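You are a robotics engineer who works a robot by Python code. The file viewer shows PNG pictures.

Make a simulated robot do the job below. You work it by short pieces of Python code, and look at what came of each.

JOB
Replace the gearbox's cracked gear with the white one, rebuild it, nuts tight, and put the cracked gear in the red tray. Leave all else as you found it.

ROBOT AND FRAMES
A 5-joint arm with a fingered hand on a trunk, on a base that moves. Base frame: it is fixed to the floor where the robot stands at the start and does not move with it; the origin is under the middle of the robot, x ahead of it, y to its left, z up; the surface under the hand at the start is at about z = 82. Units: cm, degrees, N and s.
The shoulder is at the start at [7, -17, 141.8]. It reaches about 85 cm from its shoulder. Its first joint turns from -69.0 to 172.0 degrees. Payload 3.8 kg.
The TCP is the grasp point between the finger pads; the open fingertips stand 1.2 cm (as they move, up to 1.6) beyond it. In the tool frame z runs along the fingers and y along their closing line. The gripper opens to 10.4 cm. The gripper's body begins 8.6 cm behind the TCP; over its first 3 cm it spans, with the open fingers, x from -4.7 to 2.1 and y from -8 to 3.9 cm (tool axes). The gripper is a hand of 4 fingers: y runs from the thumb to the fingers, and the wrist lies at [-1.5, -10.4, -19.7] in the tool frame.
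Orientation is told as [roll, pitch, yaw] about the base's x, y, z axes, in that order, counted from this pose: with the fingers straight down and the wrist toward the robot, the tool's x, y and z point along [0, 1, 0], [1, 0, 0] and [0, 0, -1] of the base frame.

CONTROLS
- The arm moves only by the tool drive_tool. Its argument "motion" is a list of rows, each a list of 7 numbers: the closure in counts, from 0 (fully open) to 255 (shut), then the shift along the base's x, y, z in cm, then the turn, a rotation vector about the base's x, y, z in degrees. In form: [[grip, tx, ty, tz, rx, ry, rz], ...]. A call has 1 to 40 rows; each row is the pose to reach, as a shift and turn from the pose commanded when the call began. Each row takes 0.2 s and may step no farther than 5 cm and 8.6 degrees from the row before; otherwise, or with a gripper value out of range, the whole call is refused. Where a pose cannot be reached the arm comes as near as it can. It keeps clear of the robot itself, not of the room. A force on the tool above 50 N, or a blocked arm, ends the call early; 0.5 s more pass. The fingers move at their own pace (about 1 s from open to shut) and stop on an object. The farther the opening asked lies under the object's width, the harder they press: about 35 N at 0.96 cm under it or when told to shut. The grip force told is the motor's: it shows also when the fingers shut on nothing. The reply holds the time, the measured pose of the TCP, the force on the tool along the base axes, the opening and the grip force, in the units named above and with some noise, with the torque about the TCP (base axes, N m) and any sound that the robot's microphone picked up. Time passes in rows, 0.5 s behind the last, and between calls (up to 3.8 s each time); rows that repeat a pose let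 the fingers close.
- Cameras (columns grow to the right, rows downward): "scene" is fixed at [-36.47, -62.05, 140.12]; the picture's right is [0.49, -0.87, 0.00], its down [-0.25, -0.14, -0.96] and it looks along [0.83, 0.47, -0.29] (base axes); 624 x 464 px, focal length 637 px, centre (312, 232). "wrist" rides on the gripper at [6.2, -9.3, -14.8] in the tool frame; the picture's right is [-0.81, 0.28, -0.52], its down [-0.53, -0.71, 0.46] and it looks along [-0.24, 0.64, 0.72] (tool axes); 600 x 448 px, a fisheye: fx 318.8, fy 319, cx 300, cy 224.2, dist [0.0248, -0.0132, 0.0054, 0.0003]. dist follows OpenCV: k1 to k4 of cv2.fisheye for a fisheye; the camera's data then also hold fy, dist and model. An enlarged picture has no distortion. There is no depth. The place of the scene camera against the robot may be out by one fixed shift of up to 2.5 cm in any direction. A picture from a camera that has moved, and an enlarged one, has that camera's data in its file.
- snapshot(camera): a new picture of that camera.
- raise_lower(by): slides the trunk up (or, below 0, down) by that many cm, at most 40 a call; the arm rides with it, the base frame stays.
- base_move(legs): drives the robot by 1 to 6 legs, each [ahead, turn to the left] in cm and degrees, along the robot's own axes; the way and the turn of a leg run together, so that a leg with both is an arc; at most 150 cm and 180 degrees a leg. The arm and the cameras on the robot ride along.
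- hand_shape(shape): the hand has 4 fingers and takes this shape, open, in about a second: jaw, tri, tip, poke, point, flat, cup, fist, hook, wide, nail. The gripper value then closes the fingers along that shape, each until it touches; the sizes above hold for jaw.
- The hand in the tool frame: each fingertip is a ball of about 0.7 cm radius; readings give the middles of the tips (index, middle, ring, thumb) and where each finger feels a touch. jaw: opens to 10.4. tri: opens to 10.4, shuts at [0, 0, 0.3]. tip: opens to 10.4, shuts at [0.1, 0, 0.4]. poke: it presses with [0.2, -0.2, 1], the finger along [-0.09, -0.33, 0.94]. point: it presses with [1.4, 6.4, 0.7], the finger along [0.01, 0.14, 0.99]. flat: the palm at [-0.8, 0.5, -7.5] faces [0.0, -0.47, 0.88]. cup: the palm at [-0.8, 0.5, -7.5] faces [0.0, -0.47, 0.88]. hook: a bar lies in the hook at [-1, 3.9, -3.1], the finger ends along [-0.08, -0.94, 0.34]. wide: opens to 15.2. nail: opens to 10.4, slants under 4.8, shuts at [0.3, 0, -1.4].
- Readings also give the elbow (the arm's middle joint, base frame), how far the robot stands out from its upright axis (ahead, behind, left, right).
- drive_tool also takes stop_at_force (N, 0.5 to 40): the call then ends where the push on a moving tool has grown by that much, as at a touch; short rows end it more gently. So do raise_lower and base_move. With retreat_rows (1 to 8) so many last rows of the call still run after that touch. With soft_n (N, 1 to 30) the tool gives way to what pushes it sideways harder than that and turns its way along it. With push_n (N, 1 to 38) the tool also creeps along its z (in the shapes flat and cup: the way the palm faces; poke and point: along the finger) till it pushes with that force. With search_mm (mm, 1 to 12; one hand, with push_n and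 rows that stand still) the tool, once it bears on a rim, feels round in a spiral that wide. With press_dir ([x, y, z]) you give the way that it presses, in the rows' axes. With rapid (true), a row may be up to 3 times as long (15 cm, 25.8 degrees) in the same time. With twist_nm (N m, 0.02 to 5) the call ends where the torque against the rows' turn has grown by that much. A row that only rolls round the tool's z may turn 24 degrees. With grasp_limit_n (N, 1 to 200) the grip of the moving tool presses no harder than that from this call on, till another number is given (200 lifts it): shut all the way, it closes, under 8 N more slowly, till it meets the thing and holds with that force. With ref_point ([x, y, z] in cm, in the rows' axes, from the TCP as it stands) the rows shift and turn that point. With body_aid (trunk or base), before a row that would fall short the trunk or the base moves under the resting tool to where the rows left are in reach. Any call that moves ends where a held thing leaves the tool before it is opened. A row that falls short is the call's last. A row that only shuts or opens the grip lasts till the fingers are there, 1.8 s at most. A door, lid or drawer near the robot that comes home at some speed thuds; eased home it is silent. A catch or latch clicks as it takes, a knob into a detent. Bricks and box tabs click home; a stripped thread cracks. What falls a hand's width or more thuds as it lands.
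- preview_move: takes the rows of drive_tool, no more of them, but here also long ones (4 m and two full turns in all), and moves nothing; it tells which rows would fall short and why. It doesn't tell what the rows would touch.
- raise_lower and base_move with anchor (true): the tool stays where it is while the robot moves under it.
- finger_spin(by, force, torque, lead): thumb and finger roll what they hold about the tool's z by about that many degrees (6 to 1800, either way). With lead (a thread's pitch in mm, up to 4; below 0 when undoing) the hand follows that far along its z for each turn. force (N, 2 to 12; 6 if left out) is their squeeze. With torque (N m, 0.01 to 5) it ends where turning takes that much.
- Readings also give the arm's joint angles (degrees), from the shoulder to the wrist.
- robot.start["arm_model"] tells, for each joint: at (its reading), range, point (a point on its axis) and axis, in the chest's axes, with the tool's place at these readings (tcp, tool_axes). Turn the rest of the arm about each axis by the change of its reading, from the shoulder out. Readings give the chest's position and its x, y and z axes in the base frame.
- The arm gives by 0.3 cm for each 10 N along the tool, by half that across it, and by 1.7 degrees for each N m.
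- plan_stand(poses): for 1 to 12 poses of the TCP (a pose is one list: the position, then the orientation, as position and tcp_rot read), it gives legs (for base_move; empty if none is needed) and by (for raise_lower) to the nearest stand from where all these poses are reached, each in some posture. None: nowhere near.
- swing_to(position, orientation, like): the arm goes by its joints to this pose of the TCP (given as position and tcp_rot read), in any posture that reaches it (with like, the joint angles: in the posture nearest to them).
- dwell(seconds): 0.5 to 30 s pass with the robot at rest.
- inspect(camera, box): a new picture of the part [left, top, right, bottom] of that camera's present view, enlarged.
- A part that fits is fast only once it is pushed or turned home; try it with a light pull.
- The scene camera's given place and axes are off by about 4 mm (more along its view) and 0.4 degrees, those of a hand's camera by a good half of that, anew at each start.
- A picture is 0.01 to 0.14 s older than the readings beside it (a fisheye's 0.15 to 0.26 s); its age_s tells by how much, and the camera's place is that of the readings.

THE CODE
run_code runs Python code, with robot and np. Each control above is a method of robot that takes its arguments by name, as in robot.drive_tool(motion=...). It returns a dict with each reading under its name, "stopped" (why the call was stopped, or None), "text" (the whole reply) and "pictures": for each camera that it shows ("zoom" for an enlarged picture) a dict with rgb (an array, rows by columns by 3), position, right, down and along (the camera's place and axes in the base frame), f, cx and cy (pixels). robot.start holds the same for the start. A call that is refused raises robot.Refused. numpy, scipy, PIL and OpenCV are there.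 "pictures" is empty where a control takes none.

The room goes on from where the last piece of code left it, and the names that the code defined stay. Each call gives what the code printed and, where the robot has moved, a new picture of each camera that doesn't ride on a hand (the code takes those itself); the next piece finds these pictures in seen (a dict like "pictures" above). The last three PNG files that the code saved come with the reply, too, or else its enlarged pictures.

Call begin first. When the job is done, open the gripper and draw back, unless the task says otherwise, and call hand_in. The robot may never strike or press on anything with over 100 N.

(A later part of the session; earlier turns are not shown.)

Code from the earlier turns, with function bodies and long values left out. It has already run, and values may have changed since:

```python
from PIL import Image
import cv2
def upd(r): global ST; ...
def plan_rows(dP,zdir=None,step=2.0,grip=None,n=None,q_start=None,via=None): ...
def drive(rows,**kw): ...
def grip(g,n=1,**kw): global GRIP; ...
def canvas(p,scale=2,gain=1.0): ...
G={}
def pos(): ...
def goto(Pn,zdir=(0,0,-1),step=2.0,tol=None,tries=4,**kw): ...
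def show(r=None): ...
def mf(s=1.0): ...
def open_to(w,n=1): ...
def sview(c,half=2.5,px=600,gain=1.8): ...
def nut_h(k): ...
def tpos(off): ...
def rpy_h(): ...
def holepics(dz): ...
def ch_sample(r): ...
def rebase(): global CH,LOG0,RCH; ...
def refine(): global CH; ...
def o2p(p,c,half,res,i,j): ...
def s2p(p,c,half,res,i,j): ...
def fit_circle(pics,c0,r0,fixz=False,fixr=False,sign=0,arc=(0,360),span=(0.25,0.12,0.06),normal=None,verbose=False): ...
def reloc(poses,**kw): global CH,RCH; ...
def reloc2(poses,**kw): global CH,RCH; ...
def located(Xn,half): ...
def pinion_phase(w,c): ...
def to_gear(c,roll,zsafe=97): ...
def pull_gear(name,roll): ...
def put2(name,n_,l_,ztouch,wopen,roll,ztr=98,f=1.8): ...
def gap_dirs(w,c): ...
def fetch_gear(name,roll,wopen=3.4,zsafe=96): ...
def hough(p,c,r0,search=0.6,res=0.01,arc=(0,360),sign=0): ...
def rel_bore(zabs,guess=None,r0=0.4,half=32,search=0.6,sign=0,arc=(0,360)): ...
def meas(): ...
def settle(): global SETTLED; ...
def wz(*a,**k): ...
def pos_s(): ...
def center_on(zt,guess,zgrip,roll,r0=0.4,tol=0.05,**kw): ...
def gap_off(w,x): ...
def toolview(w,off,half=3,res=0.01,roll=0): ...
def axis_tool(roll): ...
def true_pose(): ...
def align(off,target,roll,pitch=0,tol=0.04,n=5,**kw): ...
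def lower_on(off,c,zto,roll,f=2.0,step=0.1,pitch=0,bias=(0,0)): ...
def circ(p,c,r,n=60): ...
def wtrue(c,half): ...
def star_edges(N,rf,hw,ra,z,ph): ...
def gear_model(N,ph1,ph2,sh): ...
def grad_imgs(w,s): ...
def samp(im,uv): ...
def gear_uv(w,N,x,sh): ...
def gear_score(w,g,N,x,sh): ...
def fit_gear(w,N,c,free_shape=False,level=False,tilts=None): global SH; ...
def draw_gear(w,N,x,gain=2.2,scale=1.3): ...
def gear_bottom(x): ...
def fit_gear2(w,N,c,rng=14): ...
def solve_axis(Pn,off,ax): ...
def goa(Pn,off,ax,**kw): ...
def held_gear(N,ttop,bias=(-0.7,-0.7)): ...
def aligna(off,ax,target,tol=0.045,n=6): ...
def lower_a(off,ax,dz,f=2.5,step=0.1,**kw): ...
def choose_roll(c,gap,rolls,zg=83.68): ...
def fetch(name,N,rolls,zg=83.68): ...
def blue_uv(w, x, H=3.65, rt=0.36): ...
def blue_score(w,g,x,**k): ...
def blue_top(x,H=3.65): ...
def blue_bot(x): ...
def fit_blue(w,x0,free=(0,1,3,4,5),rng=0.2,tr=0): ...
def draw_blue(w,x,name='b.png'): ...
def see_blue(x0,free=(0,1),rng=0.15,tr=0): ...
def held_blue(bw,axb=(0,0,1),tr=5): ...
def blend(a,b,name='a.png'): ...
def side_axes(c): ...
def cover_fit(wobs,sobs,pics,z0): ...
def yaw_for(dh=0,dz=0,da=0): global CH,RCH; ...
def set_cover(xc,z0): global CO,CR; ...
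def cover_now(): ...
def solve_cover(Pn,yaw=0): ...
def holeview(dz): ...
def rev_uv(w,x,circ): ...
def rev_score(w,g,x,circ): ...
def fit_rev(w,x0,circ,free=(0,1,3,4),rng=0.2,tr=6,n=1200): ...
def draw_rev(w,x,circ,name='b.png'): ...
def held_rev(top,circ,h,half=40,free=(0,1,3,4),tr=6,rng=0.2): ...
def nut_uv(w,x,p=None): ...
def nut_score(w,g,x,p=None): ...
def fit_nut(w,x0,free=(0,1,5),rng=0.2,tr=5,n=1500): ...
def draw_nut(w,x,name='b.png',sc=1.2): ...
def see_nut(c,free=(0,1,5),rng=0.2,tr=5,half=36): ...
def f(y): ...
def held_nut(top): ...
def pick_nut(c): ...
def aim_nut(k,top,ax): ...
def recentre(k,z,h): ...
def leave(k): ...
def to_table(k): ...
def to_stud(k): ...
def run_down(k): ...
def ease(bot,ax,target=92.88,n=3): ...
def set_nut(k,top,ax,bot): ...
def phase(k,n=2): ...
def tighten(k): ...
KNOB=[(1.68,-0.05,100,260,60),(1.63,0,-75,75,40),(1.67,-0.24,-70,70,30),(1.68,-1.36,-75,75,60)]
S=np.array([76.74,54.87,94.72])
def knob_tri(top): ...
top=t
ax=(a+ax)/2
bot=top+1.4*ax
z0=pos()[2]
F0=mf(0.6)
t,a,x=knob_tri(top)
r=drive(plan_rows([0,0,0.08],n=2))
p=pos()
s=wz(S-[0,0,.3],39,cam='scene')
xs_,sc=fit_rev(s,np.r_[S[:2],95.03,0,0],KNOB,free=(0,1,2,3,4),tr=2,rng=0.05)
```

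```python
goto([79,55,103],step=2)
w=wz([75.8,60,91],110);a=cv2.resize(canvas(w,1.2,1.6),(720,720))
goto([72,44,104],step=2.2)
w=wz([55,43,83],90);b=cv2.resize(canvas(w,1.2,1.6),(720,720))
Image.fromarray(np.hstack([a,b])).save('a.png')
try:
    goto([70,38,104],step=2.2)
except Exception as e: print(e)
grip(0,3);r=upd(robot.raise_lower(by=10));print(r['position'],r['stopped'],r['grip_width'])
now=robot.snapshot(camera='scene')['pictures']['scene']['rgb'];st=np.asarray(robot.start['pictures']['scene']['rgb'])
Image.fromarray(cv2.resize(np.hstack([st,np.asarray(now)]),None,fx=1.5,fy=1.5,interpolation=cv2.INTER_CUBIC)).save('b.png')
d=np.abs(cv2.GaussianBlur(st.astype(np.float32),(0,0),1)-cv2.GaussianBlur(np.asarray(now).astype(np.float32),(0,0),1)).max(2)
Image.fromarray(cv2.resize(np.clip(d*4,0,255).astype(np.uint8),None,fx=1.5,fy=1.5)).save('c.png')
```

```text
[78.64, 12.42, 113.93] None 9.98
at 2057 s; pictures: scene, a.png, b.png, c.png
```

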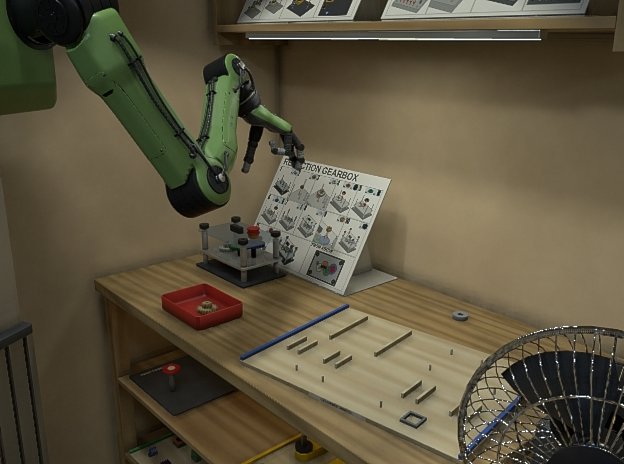

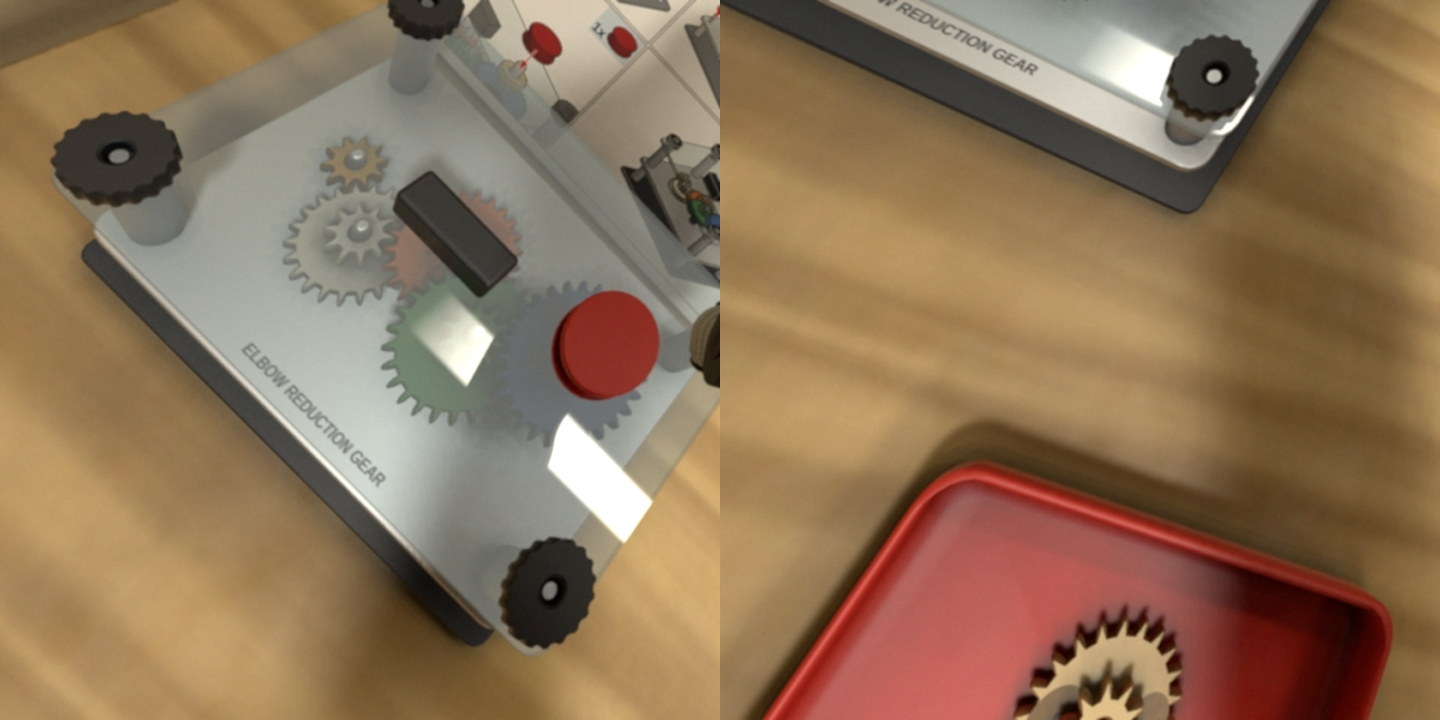

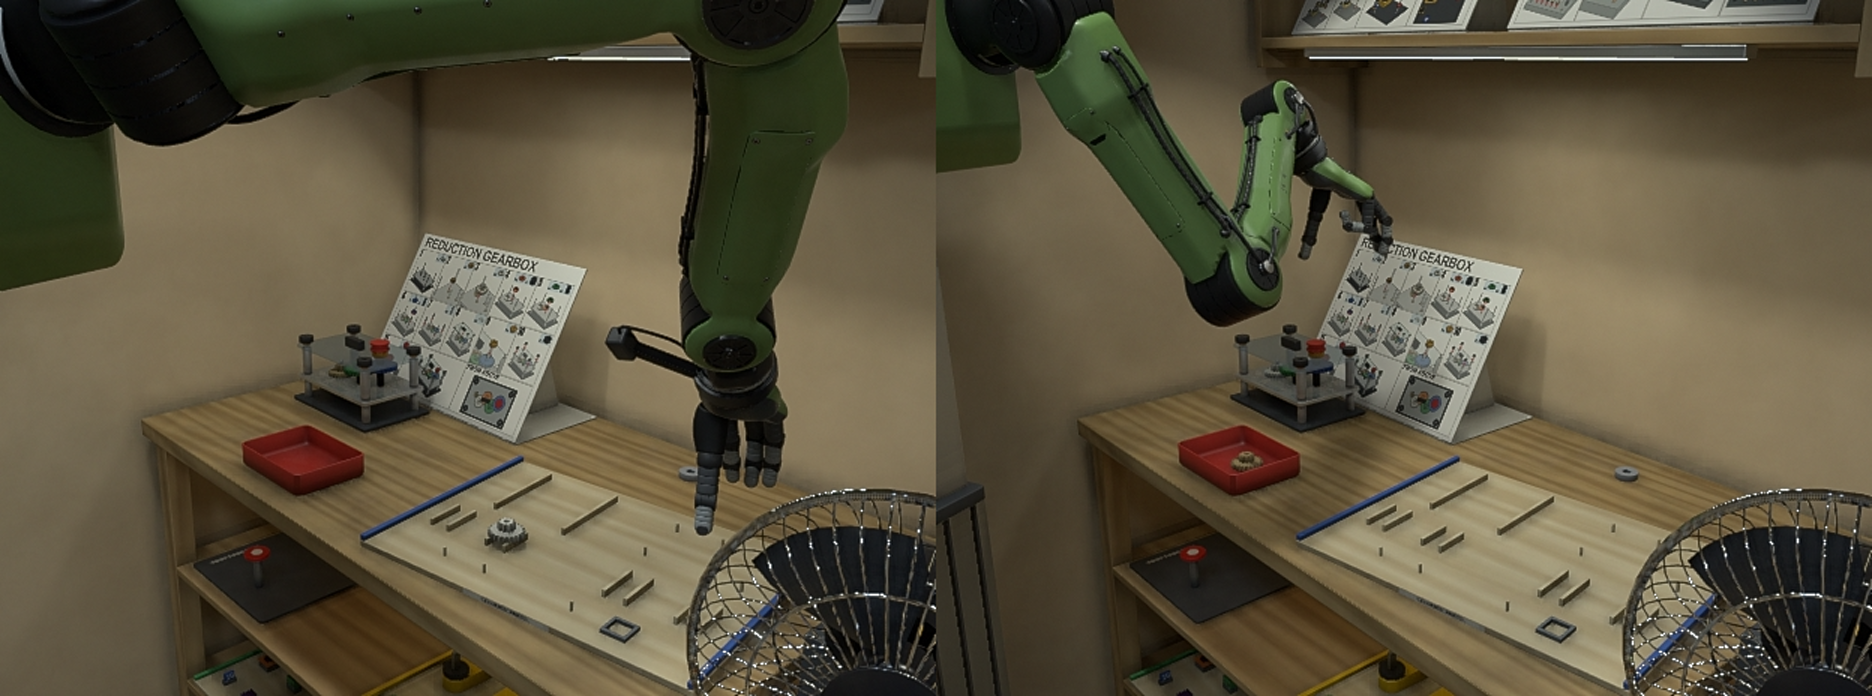

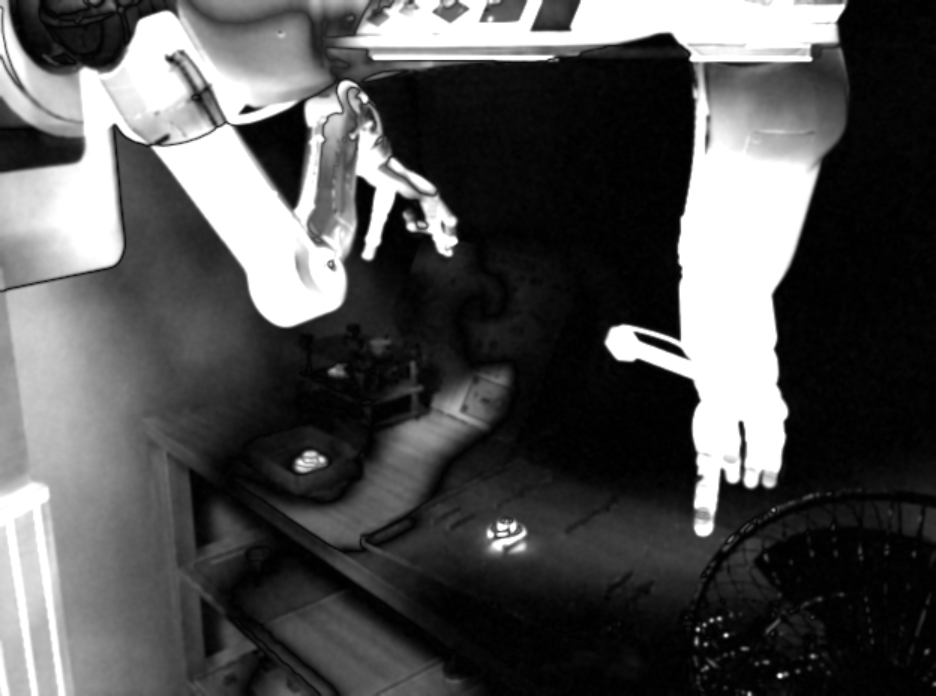

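Request:
hand_in()

```text
Handed in.
```

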